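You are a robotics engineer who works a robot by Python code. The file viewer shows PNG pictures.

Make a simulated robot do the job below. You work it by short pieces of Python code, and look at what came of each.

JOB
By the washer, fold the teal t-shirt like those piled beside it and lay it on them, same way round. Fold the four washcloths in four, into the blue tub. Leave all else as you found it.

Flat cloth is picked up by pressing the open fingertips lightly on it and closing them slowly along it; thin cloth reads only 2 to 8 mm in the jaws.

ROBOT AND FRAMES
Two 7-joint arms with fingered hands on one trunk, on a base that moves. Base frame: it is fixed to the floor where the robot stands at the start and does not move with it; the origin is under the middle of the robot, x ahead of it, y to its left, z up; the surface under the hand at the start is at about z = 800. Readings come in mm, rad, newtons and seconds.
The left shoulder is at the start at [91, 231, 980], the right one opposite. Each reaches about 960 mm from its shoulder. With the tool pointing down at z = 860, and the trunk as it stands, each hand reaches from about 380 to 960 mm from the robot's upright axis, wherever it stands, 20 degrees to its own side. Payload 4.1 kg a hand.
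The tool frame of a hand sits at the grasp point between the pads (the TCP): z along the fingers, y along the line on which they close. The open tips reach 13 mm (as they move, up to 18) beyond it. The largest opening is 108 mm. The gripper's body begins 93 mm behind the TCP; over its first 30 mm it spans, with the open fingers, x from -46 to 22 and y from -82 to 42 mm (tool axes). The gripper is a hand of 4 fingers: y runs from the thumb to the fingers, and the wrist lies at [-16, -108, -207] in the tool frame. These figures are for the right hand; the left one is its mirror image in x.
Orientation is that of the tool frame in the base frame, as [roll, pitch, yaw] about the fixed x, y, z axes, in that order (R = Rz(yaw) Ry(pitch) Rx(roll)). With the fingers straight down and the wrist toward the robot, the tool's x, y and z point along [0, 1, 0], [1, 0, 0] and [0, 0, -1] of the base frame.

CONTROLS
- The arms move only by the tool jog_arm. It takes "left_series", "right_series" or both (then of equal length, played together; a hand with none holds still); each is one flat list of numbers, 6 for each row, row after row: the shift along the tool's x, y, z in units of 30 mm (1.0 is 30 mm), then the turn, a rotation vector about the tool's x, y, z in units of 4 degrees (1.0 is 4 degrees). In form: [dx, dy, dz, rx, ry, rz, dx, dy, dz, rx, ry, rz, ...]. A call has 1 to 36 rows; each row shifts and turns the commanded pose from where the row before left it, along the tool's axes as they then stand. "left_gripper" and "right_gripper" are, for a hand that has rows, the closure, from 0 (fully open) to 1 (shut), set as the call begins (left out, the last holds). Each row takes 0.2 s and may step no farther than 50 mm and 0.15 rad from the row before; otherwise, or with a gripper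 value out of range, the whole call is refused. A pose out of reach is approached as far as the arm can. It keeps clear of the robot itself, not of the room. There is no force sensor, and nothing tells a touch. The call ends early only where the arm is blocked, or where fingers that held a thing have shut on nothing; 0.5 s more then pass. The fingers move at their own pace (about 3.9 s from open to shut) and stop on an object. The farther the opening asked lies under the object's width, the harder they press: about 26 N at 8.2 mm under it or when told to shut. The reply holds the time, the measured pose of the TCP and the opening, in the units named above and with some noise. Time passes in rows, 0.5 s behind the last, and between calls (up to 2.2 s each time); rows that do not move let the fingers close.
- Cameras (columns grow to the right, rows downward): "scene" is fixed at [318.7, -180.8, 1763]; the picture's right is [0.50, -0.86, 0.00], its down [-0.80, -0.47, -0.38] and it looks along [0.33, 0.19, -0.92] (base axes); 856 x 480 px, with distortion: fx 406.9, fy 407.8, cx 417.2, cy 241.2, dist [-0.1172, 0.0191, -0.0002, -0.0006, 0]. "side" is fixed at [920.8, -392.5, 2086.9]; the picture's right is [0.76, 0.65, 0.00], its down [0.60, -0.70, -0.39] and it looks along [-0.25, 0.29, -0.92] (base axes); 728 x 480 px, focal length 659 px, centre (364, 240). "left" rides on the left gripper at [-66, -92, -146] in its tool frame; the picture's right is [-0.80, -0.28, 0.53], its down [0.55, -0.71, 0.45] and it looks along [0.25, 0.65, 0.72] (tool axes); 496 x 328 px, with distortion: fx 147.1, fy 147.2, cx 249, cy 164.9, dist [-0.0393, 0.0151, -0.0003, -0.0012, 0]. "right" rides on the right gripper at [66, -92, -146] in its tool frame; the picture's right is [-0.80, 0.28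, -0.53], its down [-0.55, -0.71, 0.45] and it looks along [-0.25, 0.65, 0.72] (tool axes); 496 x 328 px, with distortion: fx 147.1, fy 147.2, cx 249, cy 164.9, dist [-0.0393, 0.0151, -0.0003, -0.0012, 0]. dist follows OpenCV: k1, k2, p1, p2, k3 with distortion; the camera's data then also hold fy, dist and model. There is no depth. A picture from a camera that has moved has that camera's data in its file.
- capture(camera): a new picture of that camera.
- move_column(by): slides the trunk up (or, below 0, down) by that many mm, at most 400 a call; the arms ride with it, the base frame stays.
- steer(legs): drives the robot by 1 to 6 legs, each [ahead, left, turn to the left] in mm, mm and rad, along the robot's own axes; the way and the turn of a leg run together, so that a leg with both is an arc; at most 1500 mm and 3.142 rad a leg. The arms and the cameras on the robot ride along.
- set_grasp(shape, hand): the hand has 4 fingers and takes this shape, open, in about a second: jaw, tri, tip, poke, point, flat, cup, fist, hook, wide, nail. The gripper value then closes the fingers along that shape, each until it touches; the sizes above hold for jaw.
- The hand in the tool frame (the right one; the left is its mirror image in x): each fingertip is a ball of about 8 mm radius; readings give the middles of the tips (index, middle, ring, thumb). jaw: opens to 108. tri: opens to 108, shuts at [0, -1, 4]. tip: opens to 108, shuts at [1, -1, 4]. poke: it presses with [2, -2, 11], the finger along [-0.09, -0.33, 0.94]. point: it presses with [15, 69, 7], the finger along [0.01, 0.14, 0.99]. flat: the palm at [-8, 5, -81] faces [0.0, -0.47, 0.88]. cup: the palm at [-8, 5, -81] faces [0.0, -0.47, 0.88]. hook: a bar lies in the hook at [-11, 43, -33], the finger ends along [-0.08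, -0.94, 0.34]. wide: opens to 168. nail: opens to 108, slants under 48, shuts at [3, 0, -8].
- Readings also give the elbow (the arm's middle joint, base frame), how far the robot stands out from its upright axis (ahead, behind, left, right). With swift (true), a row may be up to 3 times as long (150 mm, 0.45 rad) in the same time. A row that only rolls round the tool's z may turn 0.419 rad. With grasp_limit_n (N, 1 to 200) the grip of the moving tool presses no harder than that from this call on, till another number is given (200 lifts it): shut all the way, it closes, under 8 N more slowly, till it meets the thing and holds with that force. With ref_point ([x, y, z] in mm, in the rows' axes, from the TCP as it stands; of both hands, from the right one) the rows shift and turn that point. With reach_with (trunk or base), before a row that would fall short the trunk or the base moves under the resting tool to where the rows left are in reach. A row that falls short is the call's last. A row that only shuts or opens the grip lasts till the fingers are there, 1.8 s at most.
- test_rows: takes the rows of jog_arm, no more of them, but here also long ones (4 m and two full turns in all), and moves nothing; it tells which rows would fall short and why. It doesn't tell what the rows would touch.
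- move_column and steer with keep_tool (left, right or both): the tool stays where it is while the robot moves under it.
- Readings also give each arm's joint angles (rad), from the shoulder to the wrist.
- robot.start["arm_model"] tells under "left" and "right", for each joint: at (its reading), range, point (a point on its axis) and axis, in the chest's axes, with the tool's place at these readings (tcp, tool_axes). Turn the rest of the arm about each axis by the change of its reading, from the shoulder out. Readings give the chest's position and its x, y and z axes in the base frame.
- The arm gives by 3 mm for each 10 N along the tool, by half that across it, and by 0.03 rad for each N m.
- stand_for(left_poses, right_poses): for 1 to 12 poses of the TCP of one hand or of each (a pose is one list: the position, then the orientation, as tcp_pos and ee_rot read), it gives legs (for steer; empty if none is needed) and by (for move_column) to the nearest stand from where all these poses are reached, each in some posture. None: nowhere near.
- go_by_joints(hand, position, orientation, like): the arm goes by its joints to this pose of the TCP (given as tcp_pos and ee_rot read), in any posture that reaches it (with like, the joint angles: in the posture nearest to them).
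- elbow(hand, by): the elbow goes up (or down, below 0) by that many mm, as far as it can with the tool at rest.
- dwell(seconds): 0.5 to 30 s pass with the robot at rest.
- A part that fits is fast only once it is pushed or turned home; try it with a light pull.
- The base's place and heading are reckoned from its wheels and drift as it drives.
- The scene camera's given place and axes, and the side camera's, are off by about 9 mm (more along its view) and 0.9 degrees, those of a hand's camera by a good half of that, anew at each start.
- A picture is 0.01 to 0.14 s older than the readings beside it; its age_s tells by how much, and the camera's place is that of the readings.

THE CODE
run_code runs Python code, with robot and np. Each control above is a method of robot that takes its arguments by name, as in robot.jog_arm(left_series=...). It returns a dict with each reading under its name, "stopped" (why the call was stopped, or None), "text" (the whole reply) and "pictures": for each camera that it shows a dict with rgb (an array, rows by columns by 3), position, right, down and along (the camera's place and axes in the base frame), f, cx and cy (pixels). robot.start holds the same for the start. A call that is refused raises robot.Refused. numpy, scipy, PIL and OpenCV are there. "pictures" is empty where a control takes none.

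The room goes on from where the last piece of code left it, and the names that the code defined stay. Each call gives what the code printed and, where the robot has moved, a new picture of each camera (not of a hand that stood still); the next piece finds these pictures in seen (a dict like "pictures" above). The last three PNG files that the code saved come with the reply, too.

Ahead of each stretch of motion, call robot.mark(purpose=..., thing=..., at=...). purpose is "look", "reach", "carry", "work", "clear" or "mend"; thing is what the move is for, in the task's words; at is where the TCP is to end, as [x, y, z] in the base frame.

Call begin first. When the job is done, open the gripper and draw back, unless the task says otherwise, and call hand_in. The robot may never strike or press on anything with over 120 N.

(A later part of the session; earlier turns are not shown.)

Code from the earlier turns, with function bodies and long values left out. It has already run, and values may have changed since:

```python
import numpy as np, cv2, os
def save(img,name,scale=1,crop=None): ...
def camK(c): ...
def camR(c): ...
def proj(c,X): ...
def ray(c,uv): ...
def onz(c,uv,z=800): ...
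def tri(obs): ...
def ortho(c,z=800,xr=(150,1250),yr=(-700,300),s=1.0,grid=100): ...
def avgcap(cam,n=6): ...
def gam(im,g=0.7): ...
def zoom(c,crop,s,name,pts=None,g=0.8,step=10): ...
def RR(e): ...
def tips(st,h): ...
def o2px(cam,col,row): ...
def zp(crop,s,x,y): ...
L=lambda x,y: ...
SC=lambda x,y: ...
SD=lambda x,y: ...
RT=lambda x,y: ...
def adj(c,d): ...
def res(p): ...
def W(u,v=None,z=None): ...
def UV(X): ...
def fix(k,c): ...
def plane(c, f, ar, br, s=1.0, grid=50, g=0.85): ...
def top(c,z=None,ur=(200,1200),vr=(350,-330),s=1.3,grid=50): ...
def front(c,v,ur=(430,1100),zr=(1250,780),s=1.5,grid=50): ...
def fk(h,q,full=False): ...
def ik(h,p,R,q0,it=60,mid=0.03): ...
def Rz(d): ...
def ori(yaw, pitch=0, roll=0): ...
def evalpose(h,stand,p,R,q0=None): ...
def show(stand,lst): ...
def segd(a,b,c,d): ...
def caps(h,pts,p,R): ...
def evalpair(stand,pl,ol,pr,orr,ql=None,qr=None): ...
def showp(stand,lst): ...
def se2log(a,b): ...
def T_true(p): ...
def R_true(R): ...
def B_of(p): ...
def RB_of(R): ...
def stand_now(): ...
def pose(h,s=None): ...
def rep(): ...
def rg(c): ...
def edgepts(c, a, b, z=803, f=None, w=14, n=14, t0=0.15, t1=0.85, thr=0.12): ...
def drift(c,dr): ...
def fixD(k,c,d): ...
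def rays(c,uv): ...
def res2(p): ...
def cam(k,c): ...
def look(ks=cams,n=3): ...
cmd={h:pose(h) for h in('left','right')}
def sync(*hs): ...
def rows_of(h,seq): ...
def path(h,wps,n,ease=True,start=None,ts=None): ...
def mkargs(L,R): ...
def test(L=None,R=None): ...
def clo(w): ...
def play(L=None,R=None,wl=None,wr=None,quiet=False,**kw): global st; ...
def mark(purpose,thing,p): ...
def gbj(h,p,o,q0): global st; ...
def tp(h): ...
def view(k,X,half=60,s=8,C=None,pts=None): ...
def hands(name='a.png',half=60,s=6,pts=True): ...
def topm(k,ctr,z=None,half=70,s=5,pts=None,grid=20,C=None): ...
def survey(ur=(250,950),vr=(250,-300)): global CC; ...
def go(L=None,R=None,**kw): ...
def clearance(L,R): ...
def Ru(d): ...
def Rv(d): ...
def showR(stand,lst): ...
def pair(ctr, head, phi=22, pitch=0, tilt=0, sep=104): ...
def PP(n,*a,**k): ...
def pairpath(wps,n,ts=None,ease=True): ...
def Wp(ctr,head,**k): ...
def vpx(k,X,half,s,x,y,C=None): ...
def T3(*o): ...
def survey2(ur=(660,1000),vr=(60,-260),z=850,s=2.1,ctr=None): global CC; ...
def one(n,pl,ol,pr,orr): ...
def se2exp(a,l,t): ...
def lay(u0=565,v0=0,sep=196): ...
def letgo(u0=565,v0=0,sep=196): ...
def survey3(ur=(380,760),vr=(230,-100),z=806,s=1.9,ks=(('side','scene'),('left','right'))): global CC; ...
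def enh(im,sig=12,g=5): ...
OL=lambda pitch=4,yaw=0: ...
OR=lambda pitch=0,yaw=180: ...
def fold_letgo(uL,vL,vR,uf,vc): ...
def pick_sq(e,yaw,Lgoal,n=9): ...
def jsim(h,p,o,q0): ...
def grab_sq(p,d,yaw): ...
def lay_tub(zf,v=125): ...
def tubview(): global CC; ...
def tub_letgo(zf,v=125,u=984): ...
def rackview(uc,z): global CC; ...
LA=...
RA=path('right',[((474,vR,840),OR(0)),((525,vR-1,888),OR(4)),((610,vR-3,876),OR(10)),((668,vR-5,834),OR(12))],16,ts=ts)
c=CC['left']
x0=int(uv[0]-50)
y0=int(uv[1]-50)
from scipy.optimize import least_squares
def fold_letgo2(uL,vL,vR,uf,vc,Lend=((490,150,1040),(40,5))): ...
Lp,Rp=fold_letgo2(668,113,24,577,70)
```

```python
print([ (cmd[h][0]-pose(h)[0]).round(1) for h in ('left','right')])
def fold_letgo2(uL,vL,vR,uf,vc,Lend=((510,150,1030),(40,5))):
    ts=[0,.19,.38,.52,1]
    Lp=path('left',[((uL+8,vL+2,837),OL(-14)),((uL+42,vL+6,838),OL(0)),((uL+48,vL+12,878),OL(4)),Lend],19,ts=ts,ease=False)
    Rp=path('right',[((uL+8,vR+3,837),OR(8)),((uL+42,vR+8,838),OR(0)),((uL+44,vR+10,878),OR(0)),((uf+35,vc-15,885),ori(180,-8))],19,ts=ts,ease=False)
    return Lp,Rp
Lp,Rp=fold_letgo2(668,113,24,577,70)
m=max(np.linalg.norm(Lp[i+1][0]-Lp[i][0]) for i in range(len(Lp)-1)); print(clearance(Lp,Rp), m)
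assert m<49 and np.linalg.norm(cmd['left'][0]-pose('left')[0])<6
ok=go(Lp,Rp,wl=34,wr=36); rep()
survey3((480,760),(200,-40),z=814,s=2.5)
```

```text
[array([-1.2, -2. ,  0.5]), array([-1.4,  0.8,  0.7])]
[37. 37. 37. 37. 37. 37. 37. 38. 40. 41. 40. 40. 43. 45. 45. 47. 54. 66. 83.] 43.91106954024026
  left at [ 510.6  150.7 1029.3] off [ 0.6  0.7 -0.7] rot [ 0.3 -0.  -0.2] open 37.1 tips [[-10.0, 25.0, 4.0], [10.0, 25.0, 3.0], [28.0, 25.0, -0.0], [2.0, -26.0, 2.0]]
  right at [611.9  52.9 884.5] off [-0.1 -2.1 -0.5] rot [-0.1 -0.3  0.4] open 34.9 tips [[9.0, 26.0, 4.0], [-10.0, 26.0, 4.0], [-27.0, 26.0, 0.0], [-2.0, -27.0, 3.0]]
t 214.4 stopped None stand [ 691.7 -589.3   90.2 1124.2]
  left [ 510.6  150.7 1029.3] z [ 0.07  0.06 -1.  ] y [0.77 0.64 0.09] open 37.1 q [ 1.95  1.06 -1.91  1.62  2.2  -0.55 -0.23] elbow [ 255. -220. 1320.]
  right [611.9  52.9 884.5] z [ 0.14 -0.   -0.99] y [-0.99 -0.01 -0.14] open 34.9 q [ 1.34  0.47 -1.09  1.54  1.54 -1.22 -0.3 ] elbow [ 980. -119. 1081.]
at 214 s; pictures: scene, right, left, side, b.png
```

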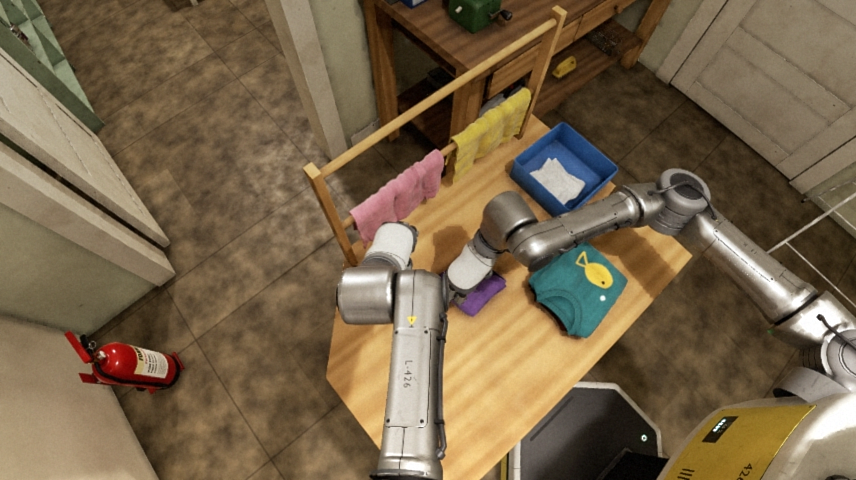

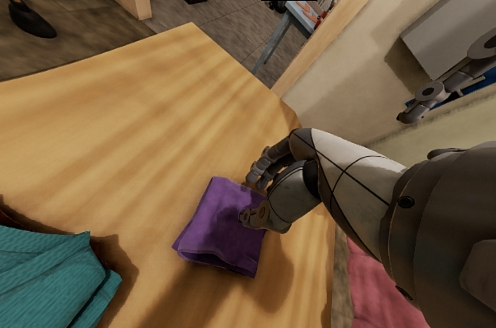

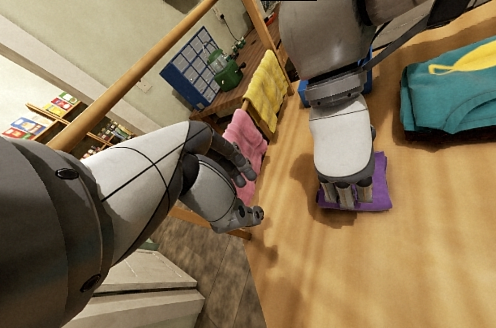

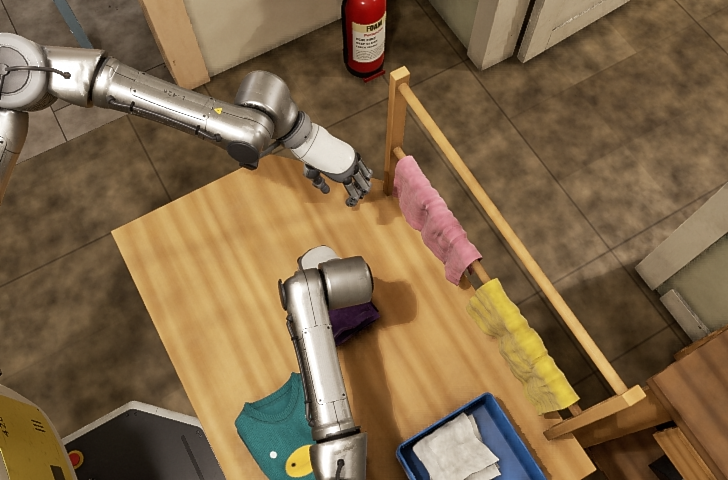

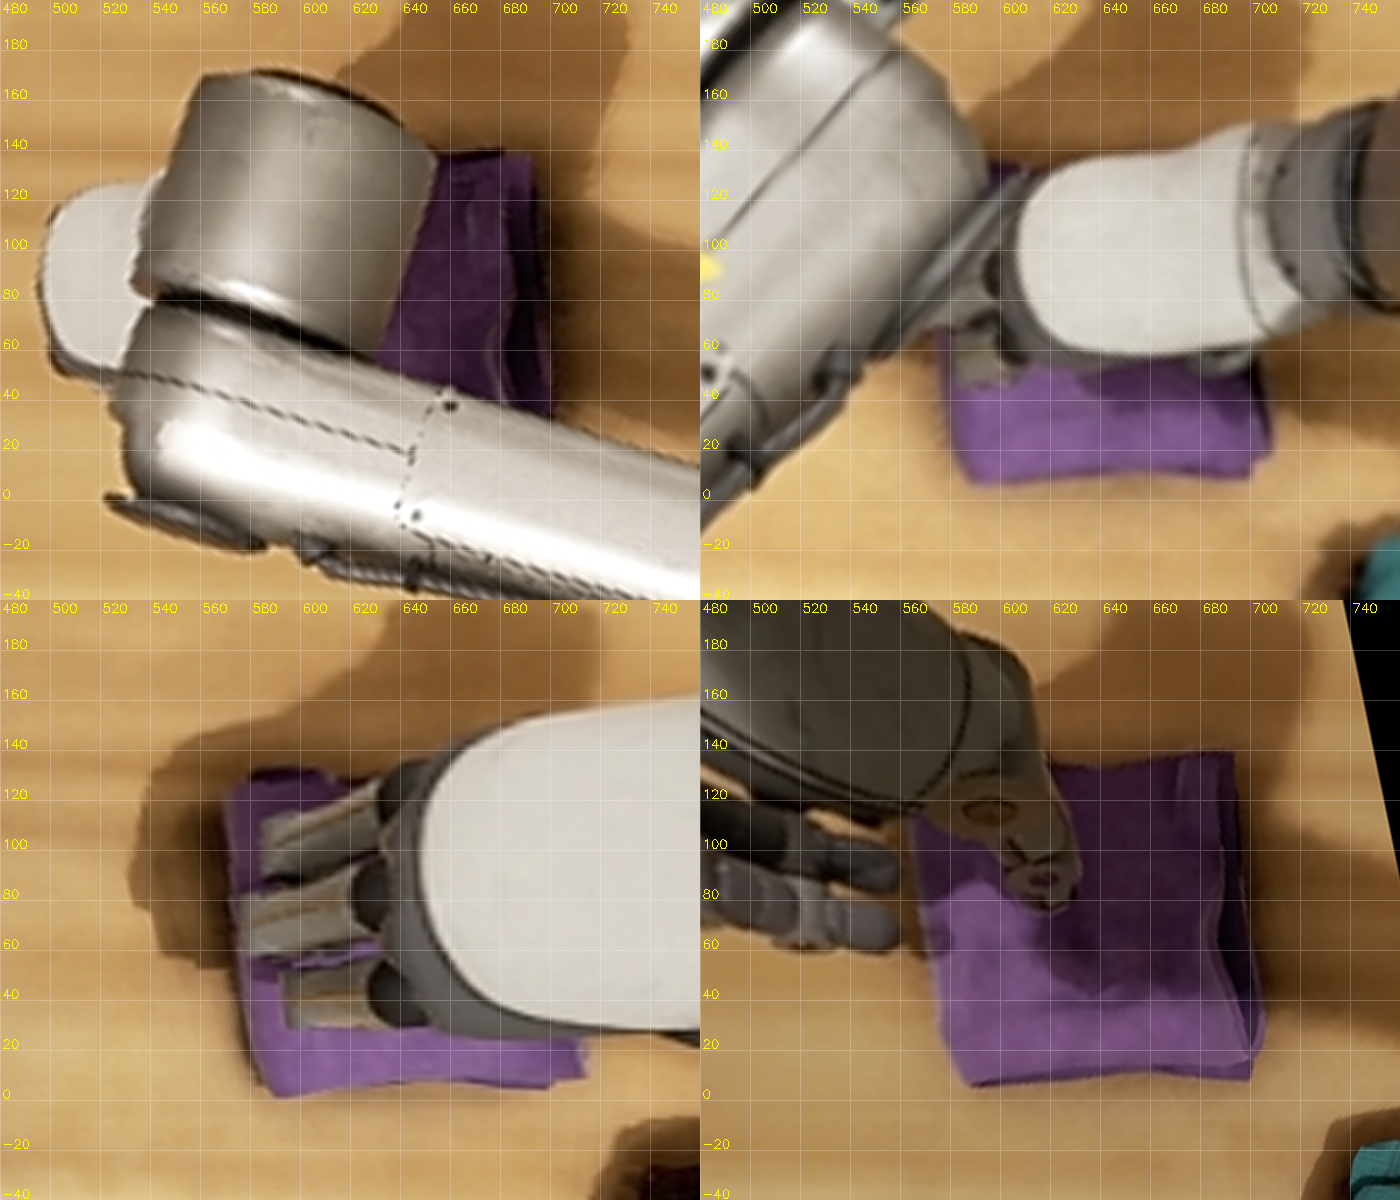

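```python
mark('reach','purple washcloth',(592,69,816))
ok,p,d=pick_sq((574,68),184,None,n=6); rep()
CC=look(); hands('a.png',70,5); print(np.round(tp('right')))
```

```text
[78. 72. 68. 71. 75. 76.]
  right at [591.5  67.  818.5] off [-0.4 -2.3  2. ] rot [ 0.  -0.2  0.3] open 34.9 tips [[9.0, 26.0, 3.0], [-10.0, 25.0, 4.0], [-27.0, 26.0, 0.0], [-2.0, -27.0, 3.0]]
t 216.1 stopped None stand [ 691.7 -589.3   90.2 1124.4]
  left [ 510.6  150.2 1030.3] z [ 0.07  0.06 -1.  ] y [0.77 0.64 0.09] open 37.1 q [ 1.95  1.06 -1.9   1.62  2.2  -0.55 -0.23] elbow [ 255. -220. 1320.]
  right [591.5  67.  818.5] z [ 0.21  0.02 -0.98] y [-0.97 -0.07 -0.21] open 34.9 q [ 1.32  0.33 -1.16  1.33  1.51 -1.21 -0.46] elbow [ 931. -120. 1055.]
[[568.  56. 810.]
 [567.  75. 809.]
 [564.  92. 813.]
 [618.  71. 821.]]
at 216 s; pictures: scene, right, side, a.png
```

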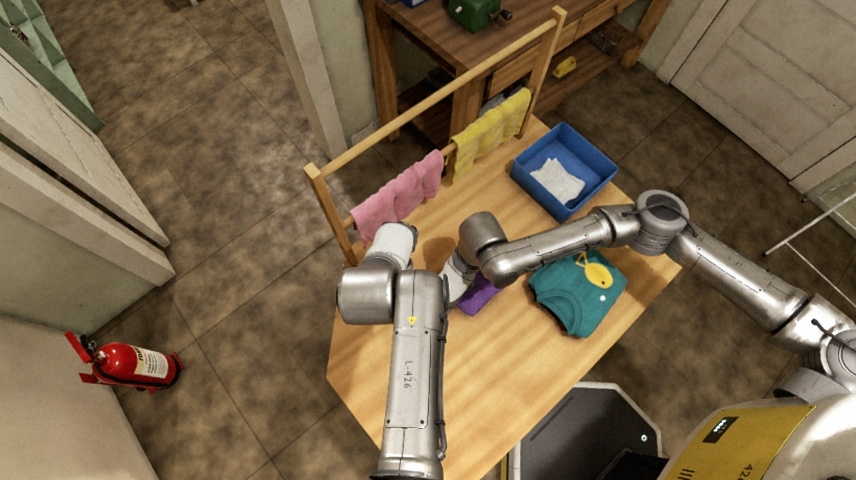

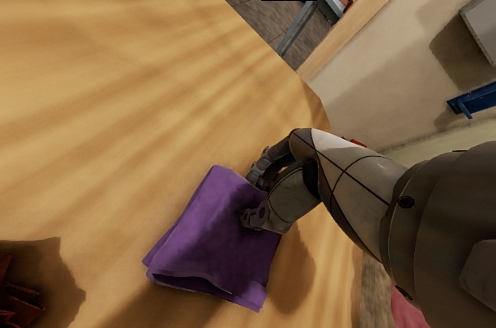

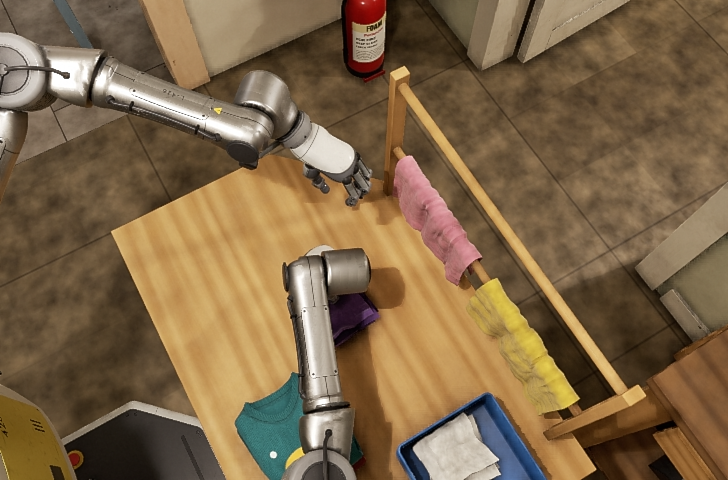

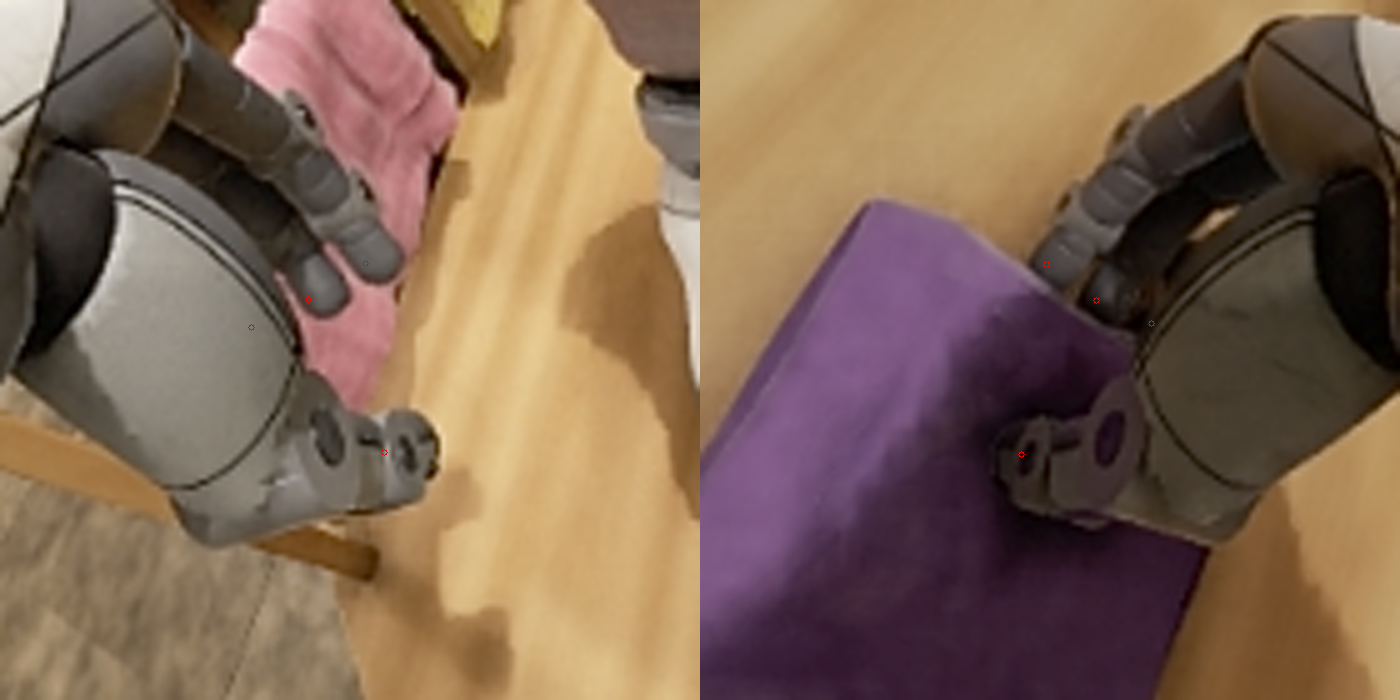

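```python
mark('carry','purple washcloth',(992,125,852))
grab_sq(p,d,184)
q=cmd['right'][0].copy()
Rp=path('right',[((q[0]+12,q[1],870),(184,-22)),((q[0]+70,q[1]+10,955),(182,-20)),((860,110,1000),(180,-15))],14)
print(clearance(None,Rp))
ok=go(None,Rp); rep()
CC=look(); save(np.hstack([view('right',pose('right')[0]-[0,0,40],100,3.5),view('left',pose('right')[0]-[0,0,40],70,5)]),'a.png')
save(np.hstack([top(CC[k],820,(900,1150),(260,0),2.6,20) for k in('side','scene')]),'b.png')
```

```text
right at [605.2  68.3 815.8] off [ 0.3 -1.9  0.3] rot [ 0.1 -0.4  0.3] open 3.8 tips [[8.0, 2.0, 4.0], [-11.0, 5.0, 6.0], [-27.0, 1.0, 2.0], [-2.0, -24.0, 4.0]]
[ 54.  54.  59.  65.  69.  76.  87. 105. 128. 151. 174. 196. 217. 233.]
  right at [ 860.3  109.3 1000.8] off [ 0.3 -0.7  0.8] rot [-0.2 -0.6  0.2] open 0.0 tips [[9.0, 2.0, 4.0], [-10.0, 3.0, 6.0], [-27.0, 1.0, 2.0], [-1.0, -22.0, 3.0]]
t 222.1 stopped None stand [ 691.7 -589.3   90.2 1127.7]
  left [ 511.4  150.9 1029.6] z [ 0.07  0.06 -1.  ] y [0.77 0.64 0.09] open 37.1 q [ 1.94  1.06 -1.91  1.62  2.2  -0.54 -0.23] elbow [ 255. -219. 1322.]
  right [ 860.3  109.3 1000.8] z [ 0.27 -0.   -0.96] y [-0.96 -0.   -0.27] open 0.0 q [ 1.4   0.85 -0.96  1.47  1.79 -1.54 -0.64] elbow [1104. -154. 1160.]
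at 226 s; pictures: scene, right, side, a.png, b.png
```

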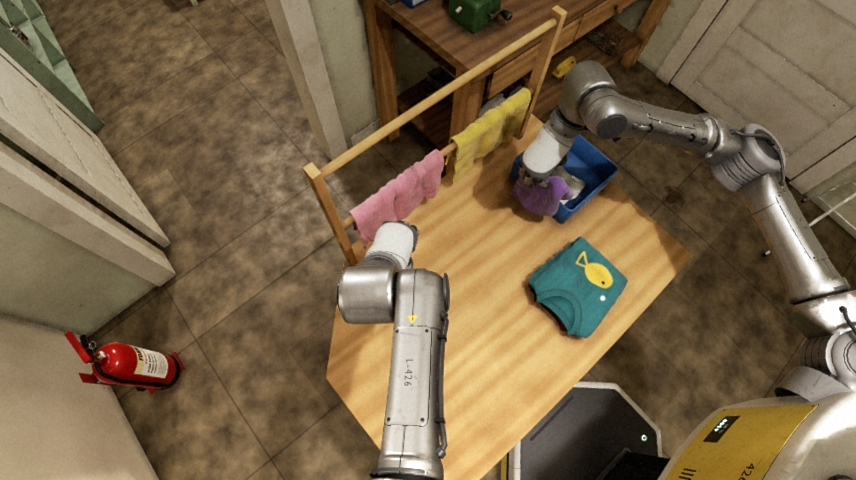

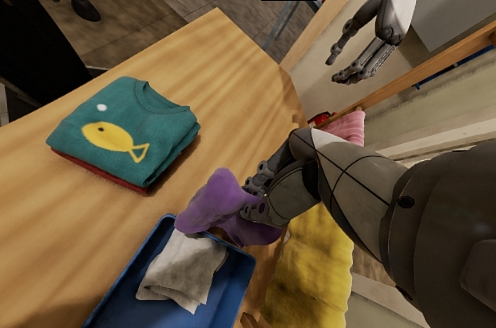

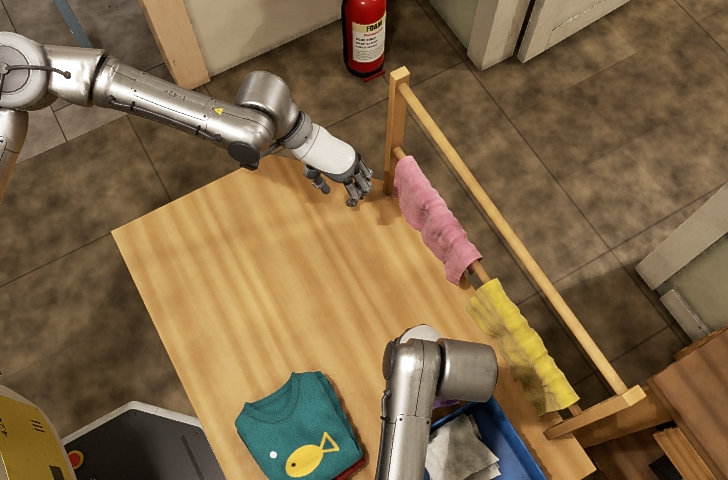

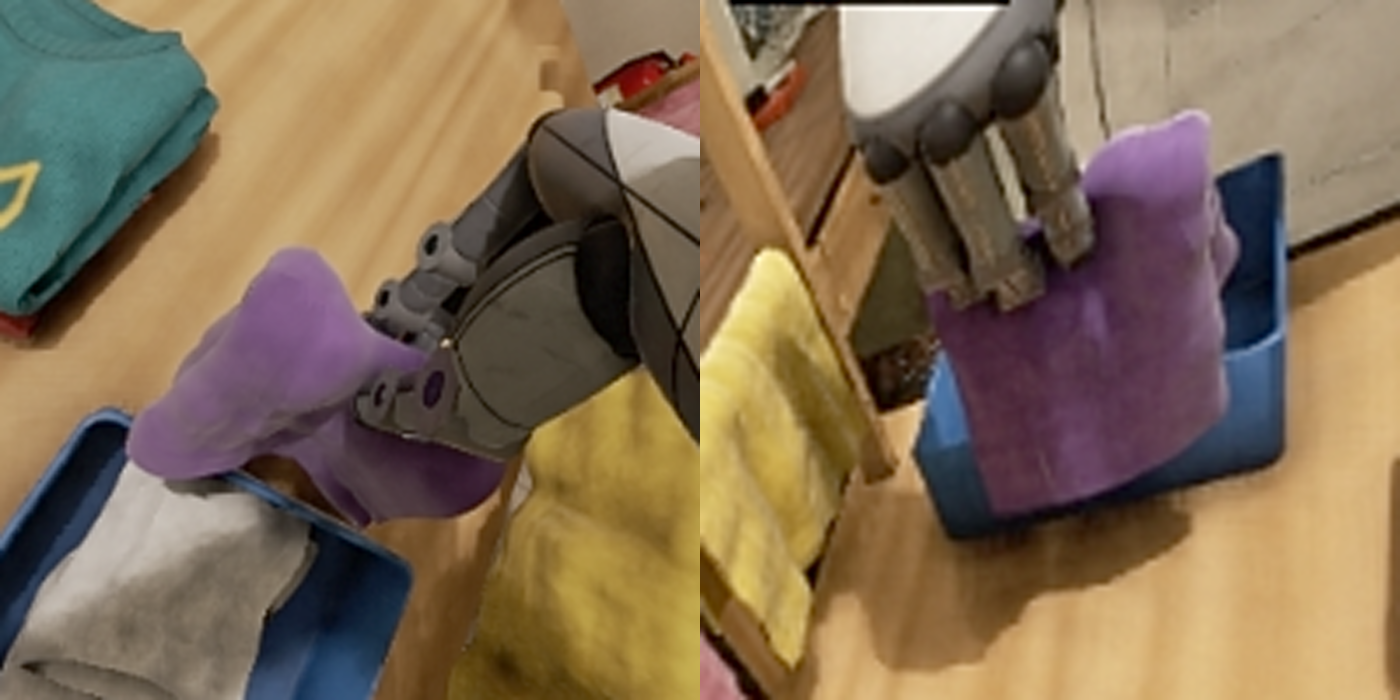

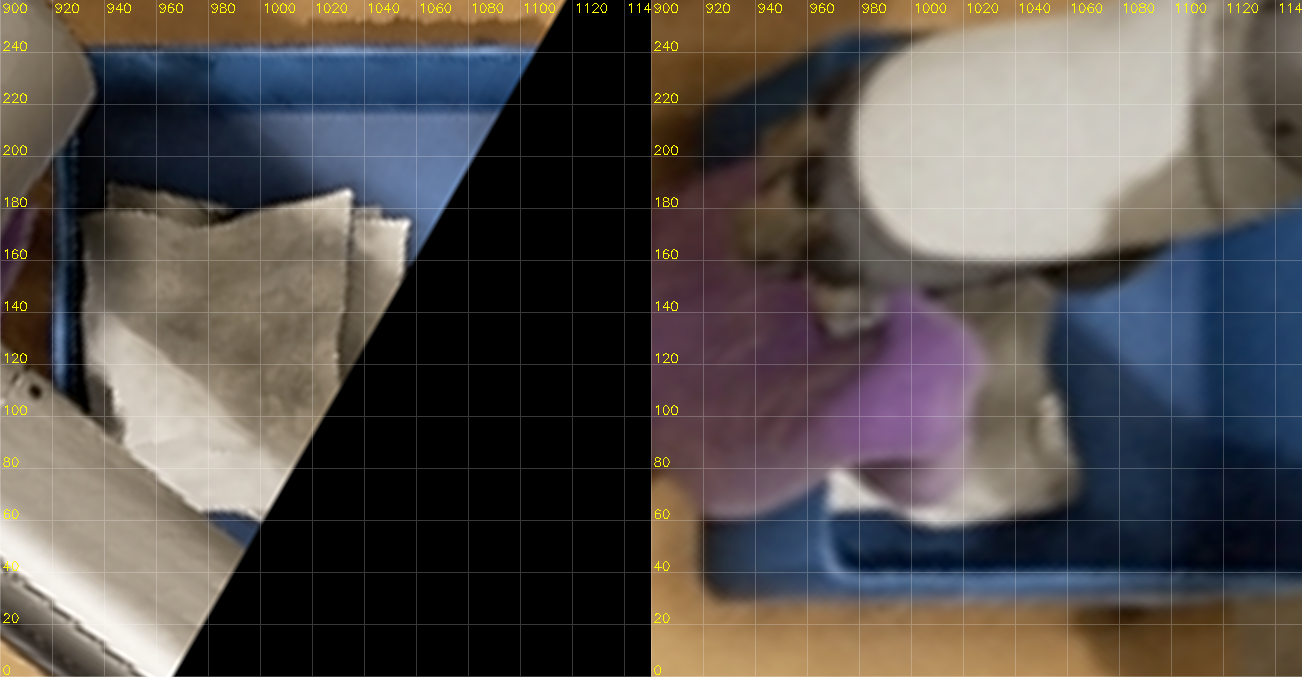

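```python
P0=pose('right')[0]
save(np.vstack([np.hstack([plane(CC['left'],lambda A,B:W(np.stack([np.full_like(A,860),A,B],-1)),(220,0),(1060,860),3,20),front(CC['right'],60,(760,980),(1060,860),3,20)]),
 np.hstack([view('scene',P0-[0,0,40],44,7.5),view('side',P0-[0,0,40],44,7.5)])]),'a.png')
print(UV(CC['right']['position']),UV(CC['left']['position']))
```

```text
[ 913.913   41.389 1172.091] [ 472.041   29.473 1165.883]
at 226 s; pictures: a.png
```

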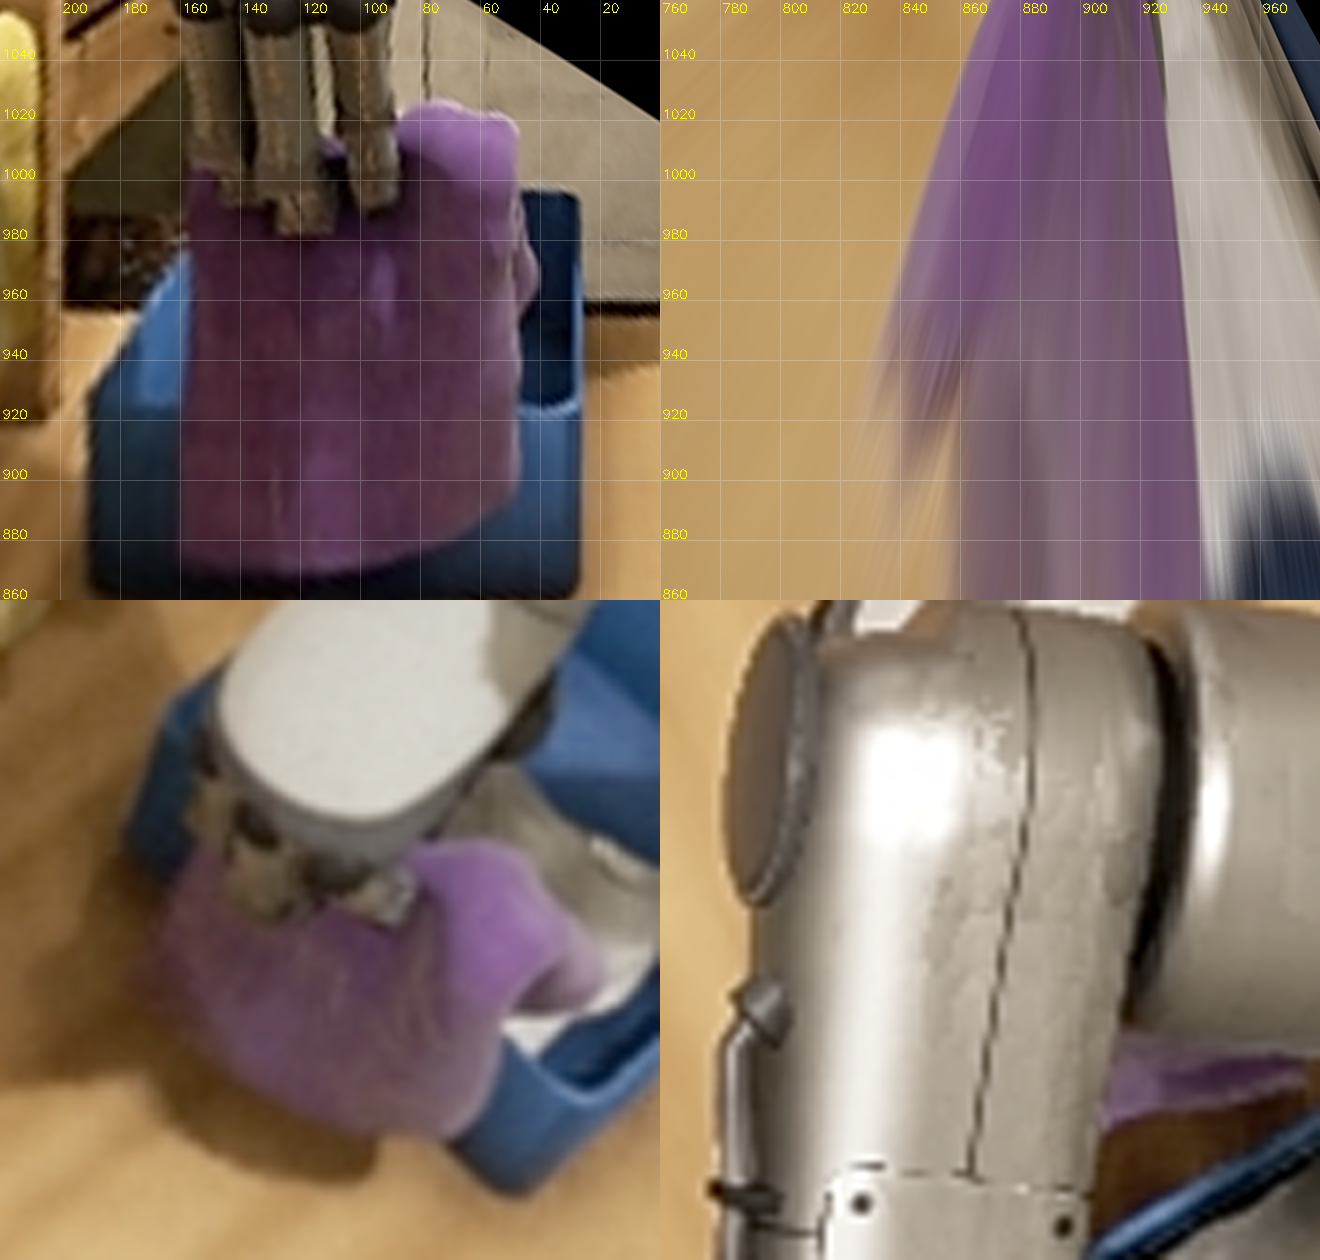

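```python
def ray_from_view(k,X,half,s,px):
    c=CC[k]; uv=proj(c,W(np.array(X,float))); H,Wd=c['rgb'].shape[:2]
    x0=int(np.clip(uv[0]-half,0,Wd-2*half)); y0=int(np.clip(uv[1]-half,0,H-2*half))
    return np.array([x0+px[0]/s-.5,y0+px[1]/s-.5])
def tri(obs,x0):
    r=least_squares(lambda x: np.concatenate([proj(CC[k],W(x))-t for k,t in obs]),np.array(x0,float)); return r.x.round(),np.abs(r.fun).max().round(1)
Xc=P0-[0,0,40]
pl=lambda v,z: proj(CC['left'],W(np.array([860,v,z],float)))
print('near bottom',tri([('left',pl(48,897)),('scene',ray_from_view('scene',Xc,44,7.5,(455,535)))],(860,50,890)))
print('far bottom',tri([('left',pl(160,872)),('scene',ray_from_view('scene',Xc,44,7.5,(140,370)))],(860,150,890)))
print('near top',tri([('left',pl(52,1020)),('scene',ray_from_view('scene',Xc,44,7.5,(555,350))),('right',ray_from_view('right',Xc,100,3.5,(295,255)))],(860,50,1000)))
print('tip',tri([('left',pl(41,968)),('scene',ray_from_view('scene',Xc,44,7.5,(600,385))),('right',ray_from_view('right',Xc,100,3.5,(140,455)))],(900,50,950)))
save(np.hstack([view('right',Xc,70,10)]),'a.png')
```

```text
near bottom (array([889.,  51., 878.]), np.float64(0.9))
far bottom (array([856., 161., 875.]), np.float64(0.8))
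near top (array([ 861.,   56., 1024.]), np.float64(3.0))
tip (array([932.,  53., 935.]), np.float64(5.0))
at 226 s; pictures: a.png
```

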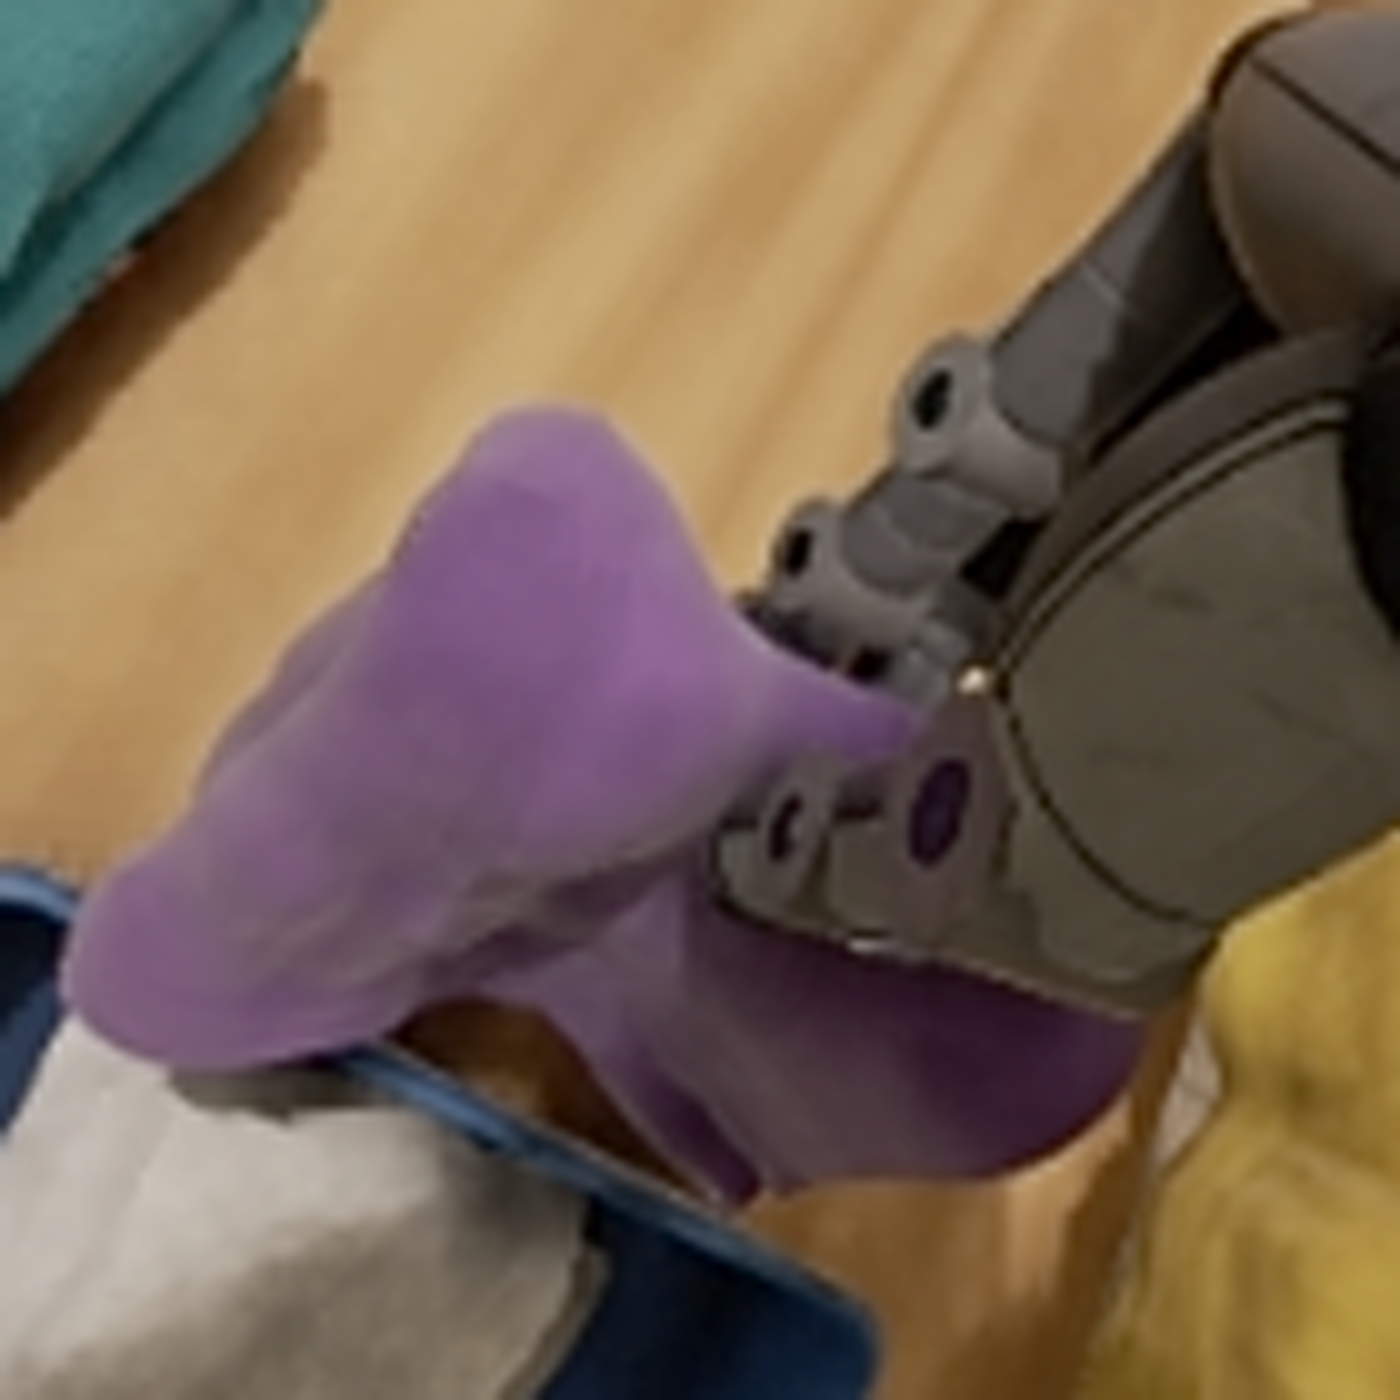

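```python
v=127
Rp=path('right',[((915,120,1034),(180,-14)),((1005,v,1030),(180,-13)),((1060,v,992),(180,-12)),((1066,v,955),(180,-12)),((1050,v,925),(180,-10)),((1022,v,894),(180,-8)),((998,v,868),(180,-5)),((987,v,855),(180,0))],20)
ok=go(None,Rp); rep(); tubview()
```

```text
right at [988.2 126.8 856.2] off [ 1.2 -0.2  1.2] rot [ 0.1 -0.4 -0.1] open 0.0 tips [[10.0, 4.0, 4.0], [-10.0, 6.0, 7.0], [-26.0, 2.0, 1.0], [-0.0, -20.0, 4.0]]
t 230.2 stopped None stand [ 691.7 -589.3   90.2 1124.3]
  left [ 512.3  150.9 1029.7] z [ 0.07  0.06 -1.  ] y [0.77 0.64 0.09] open 37.1 q [ 1.94  1.06 -1.9   1.62  2.2  -0.55 -0.23] elbow [ 255. -219. 1320.]
  right [988.2 126.8 856.2] z [ 0.01  0.   -1.  ] y [-1.    0.   -0.01] open 0.0 q [ 1.08  0.94 -0.84  1.24  1.9  -1.4  -1.14] elbow [1163. -199. 1071.]
at 230 s; pictures: scene, right, side, a.png
```

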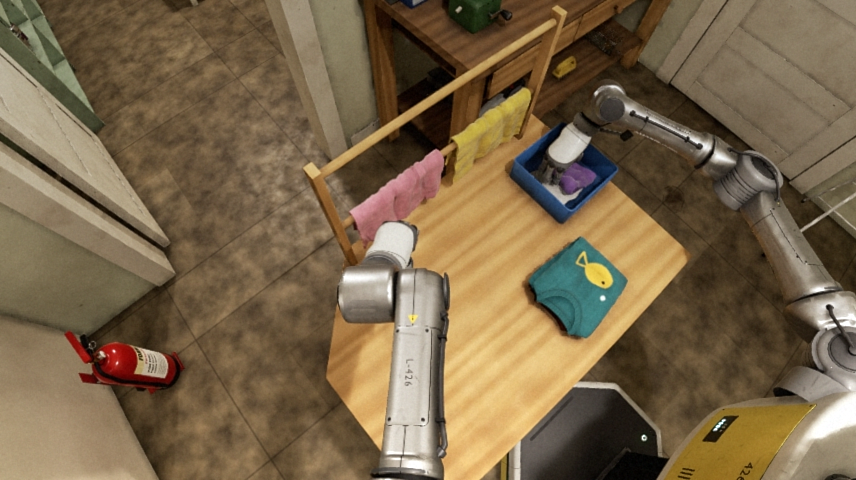

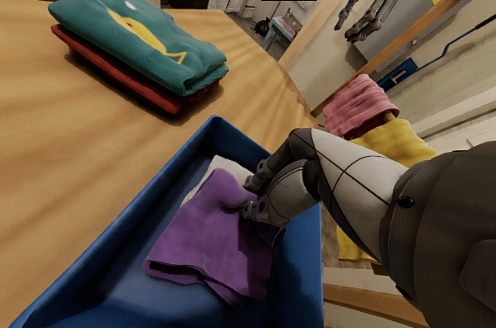

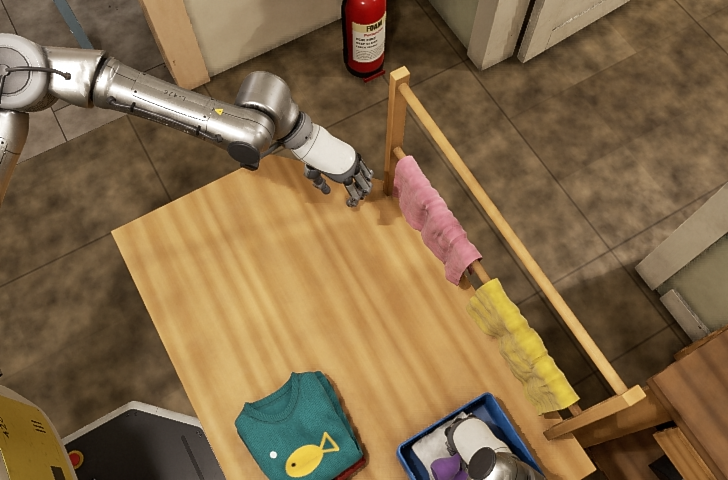

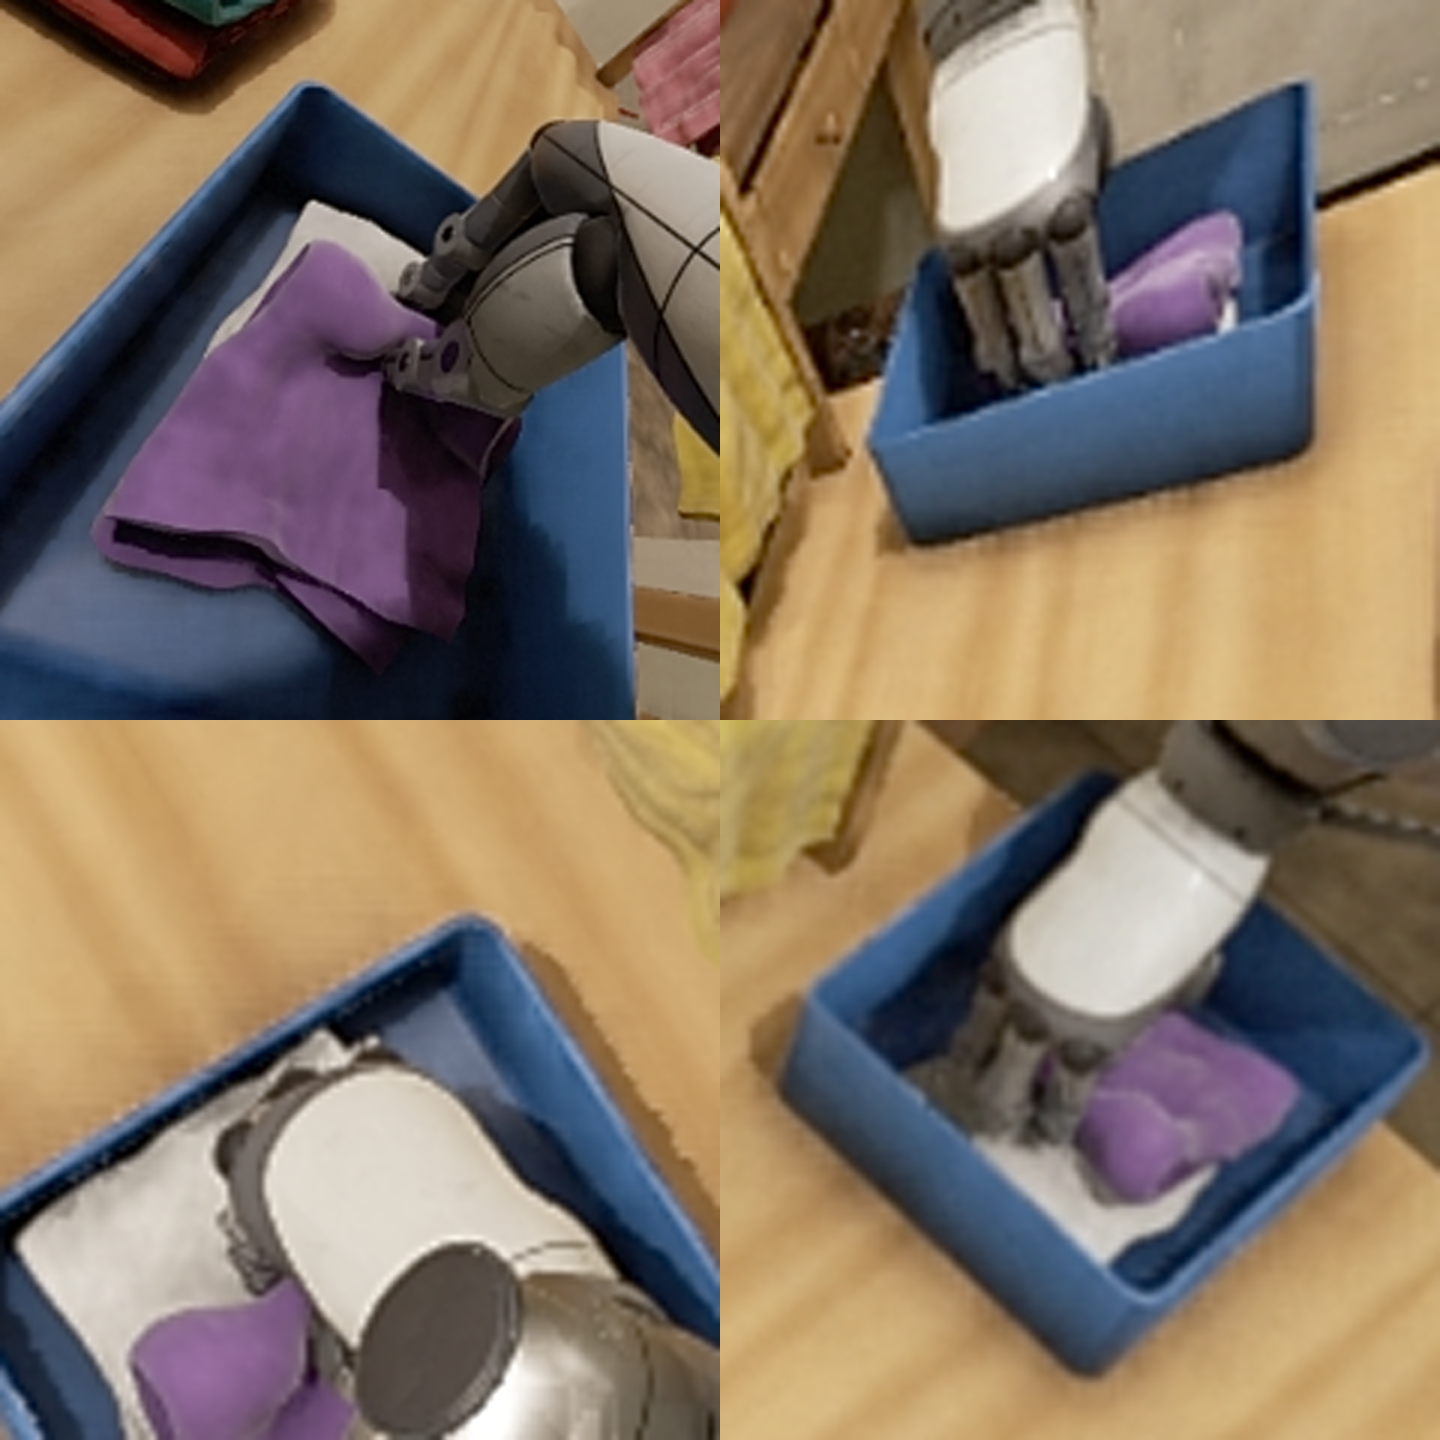

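```python
CC=look(n=6)
im=view('right',(1030,115,835),85,8); save(gam(im,0.75),'a.png')
save(np.hstack([top(CC['right'],830,(920,1130),(230,30),3.3,20),top(CC['scene'],830,(920,1130),(230,30),3.3,20)]),'b.png')
```

```text
at 230 s; pictures: a.png, b.png
```

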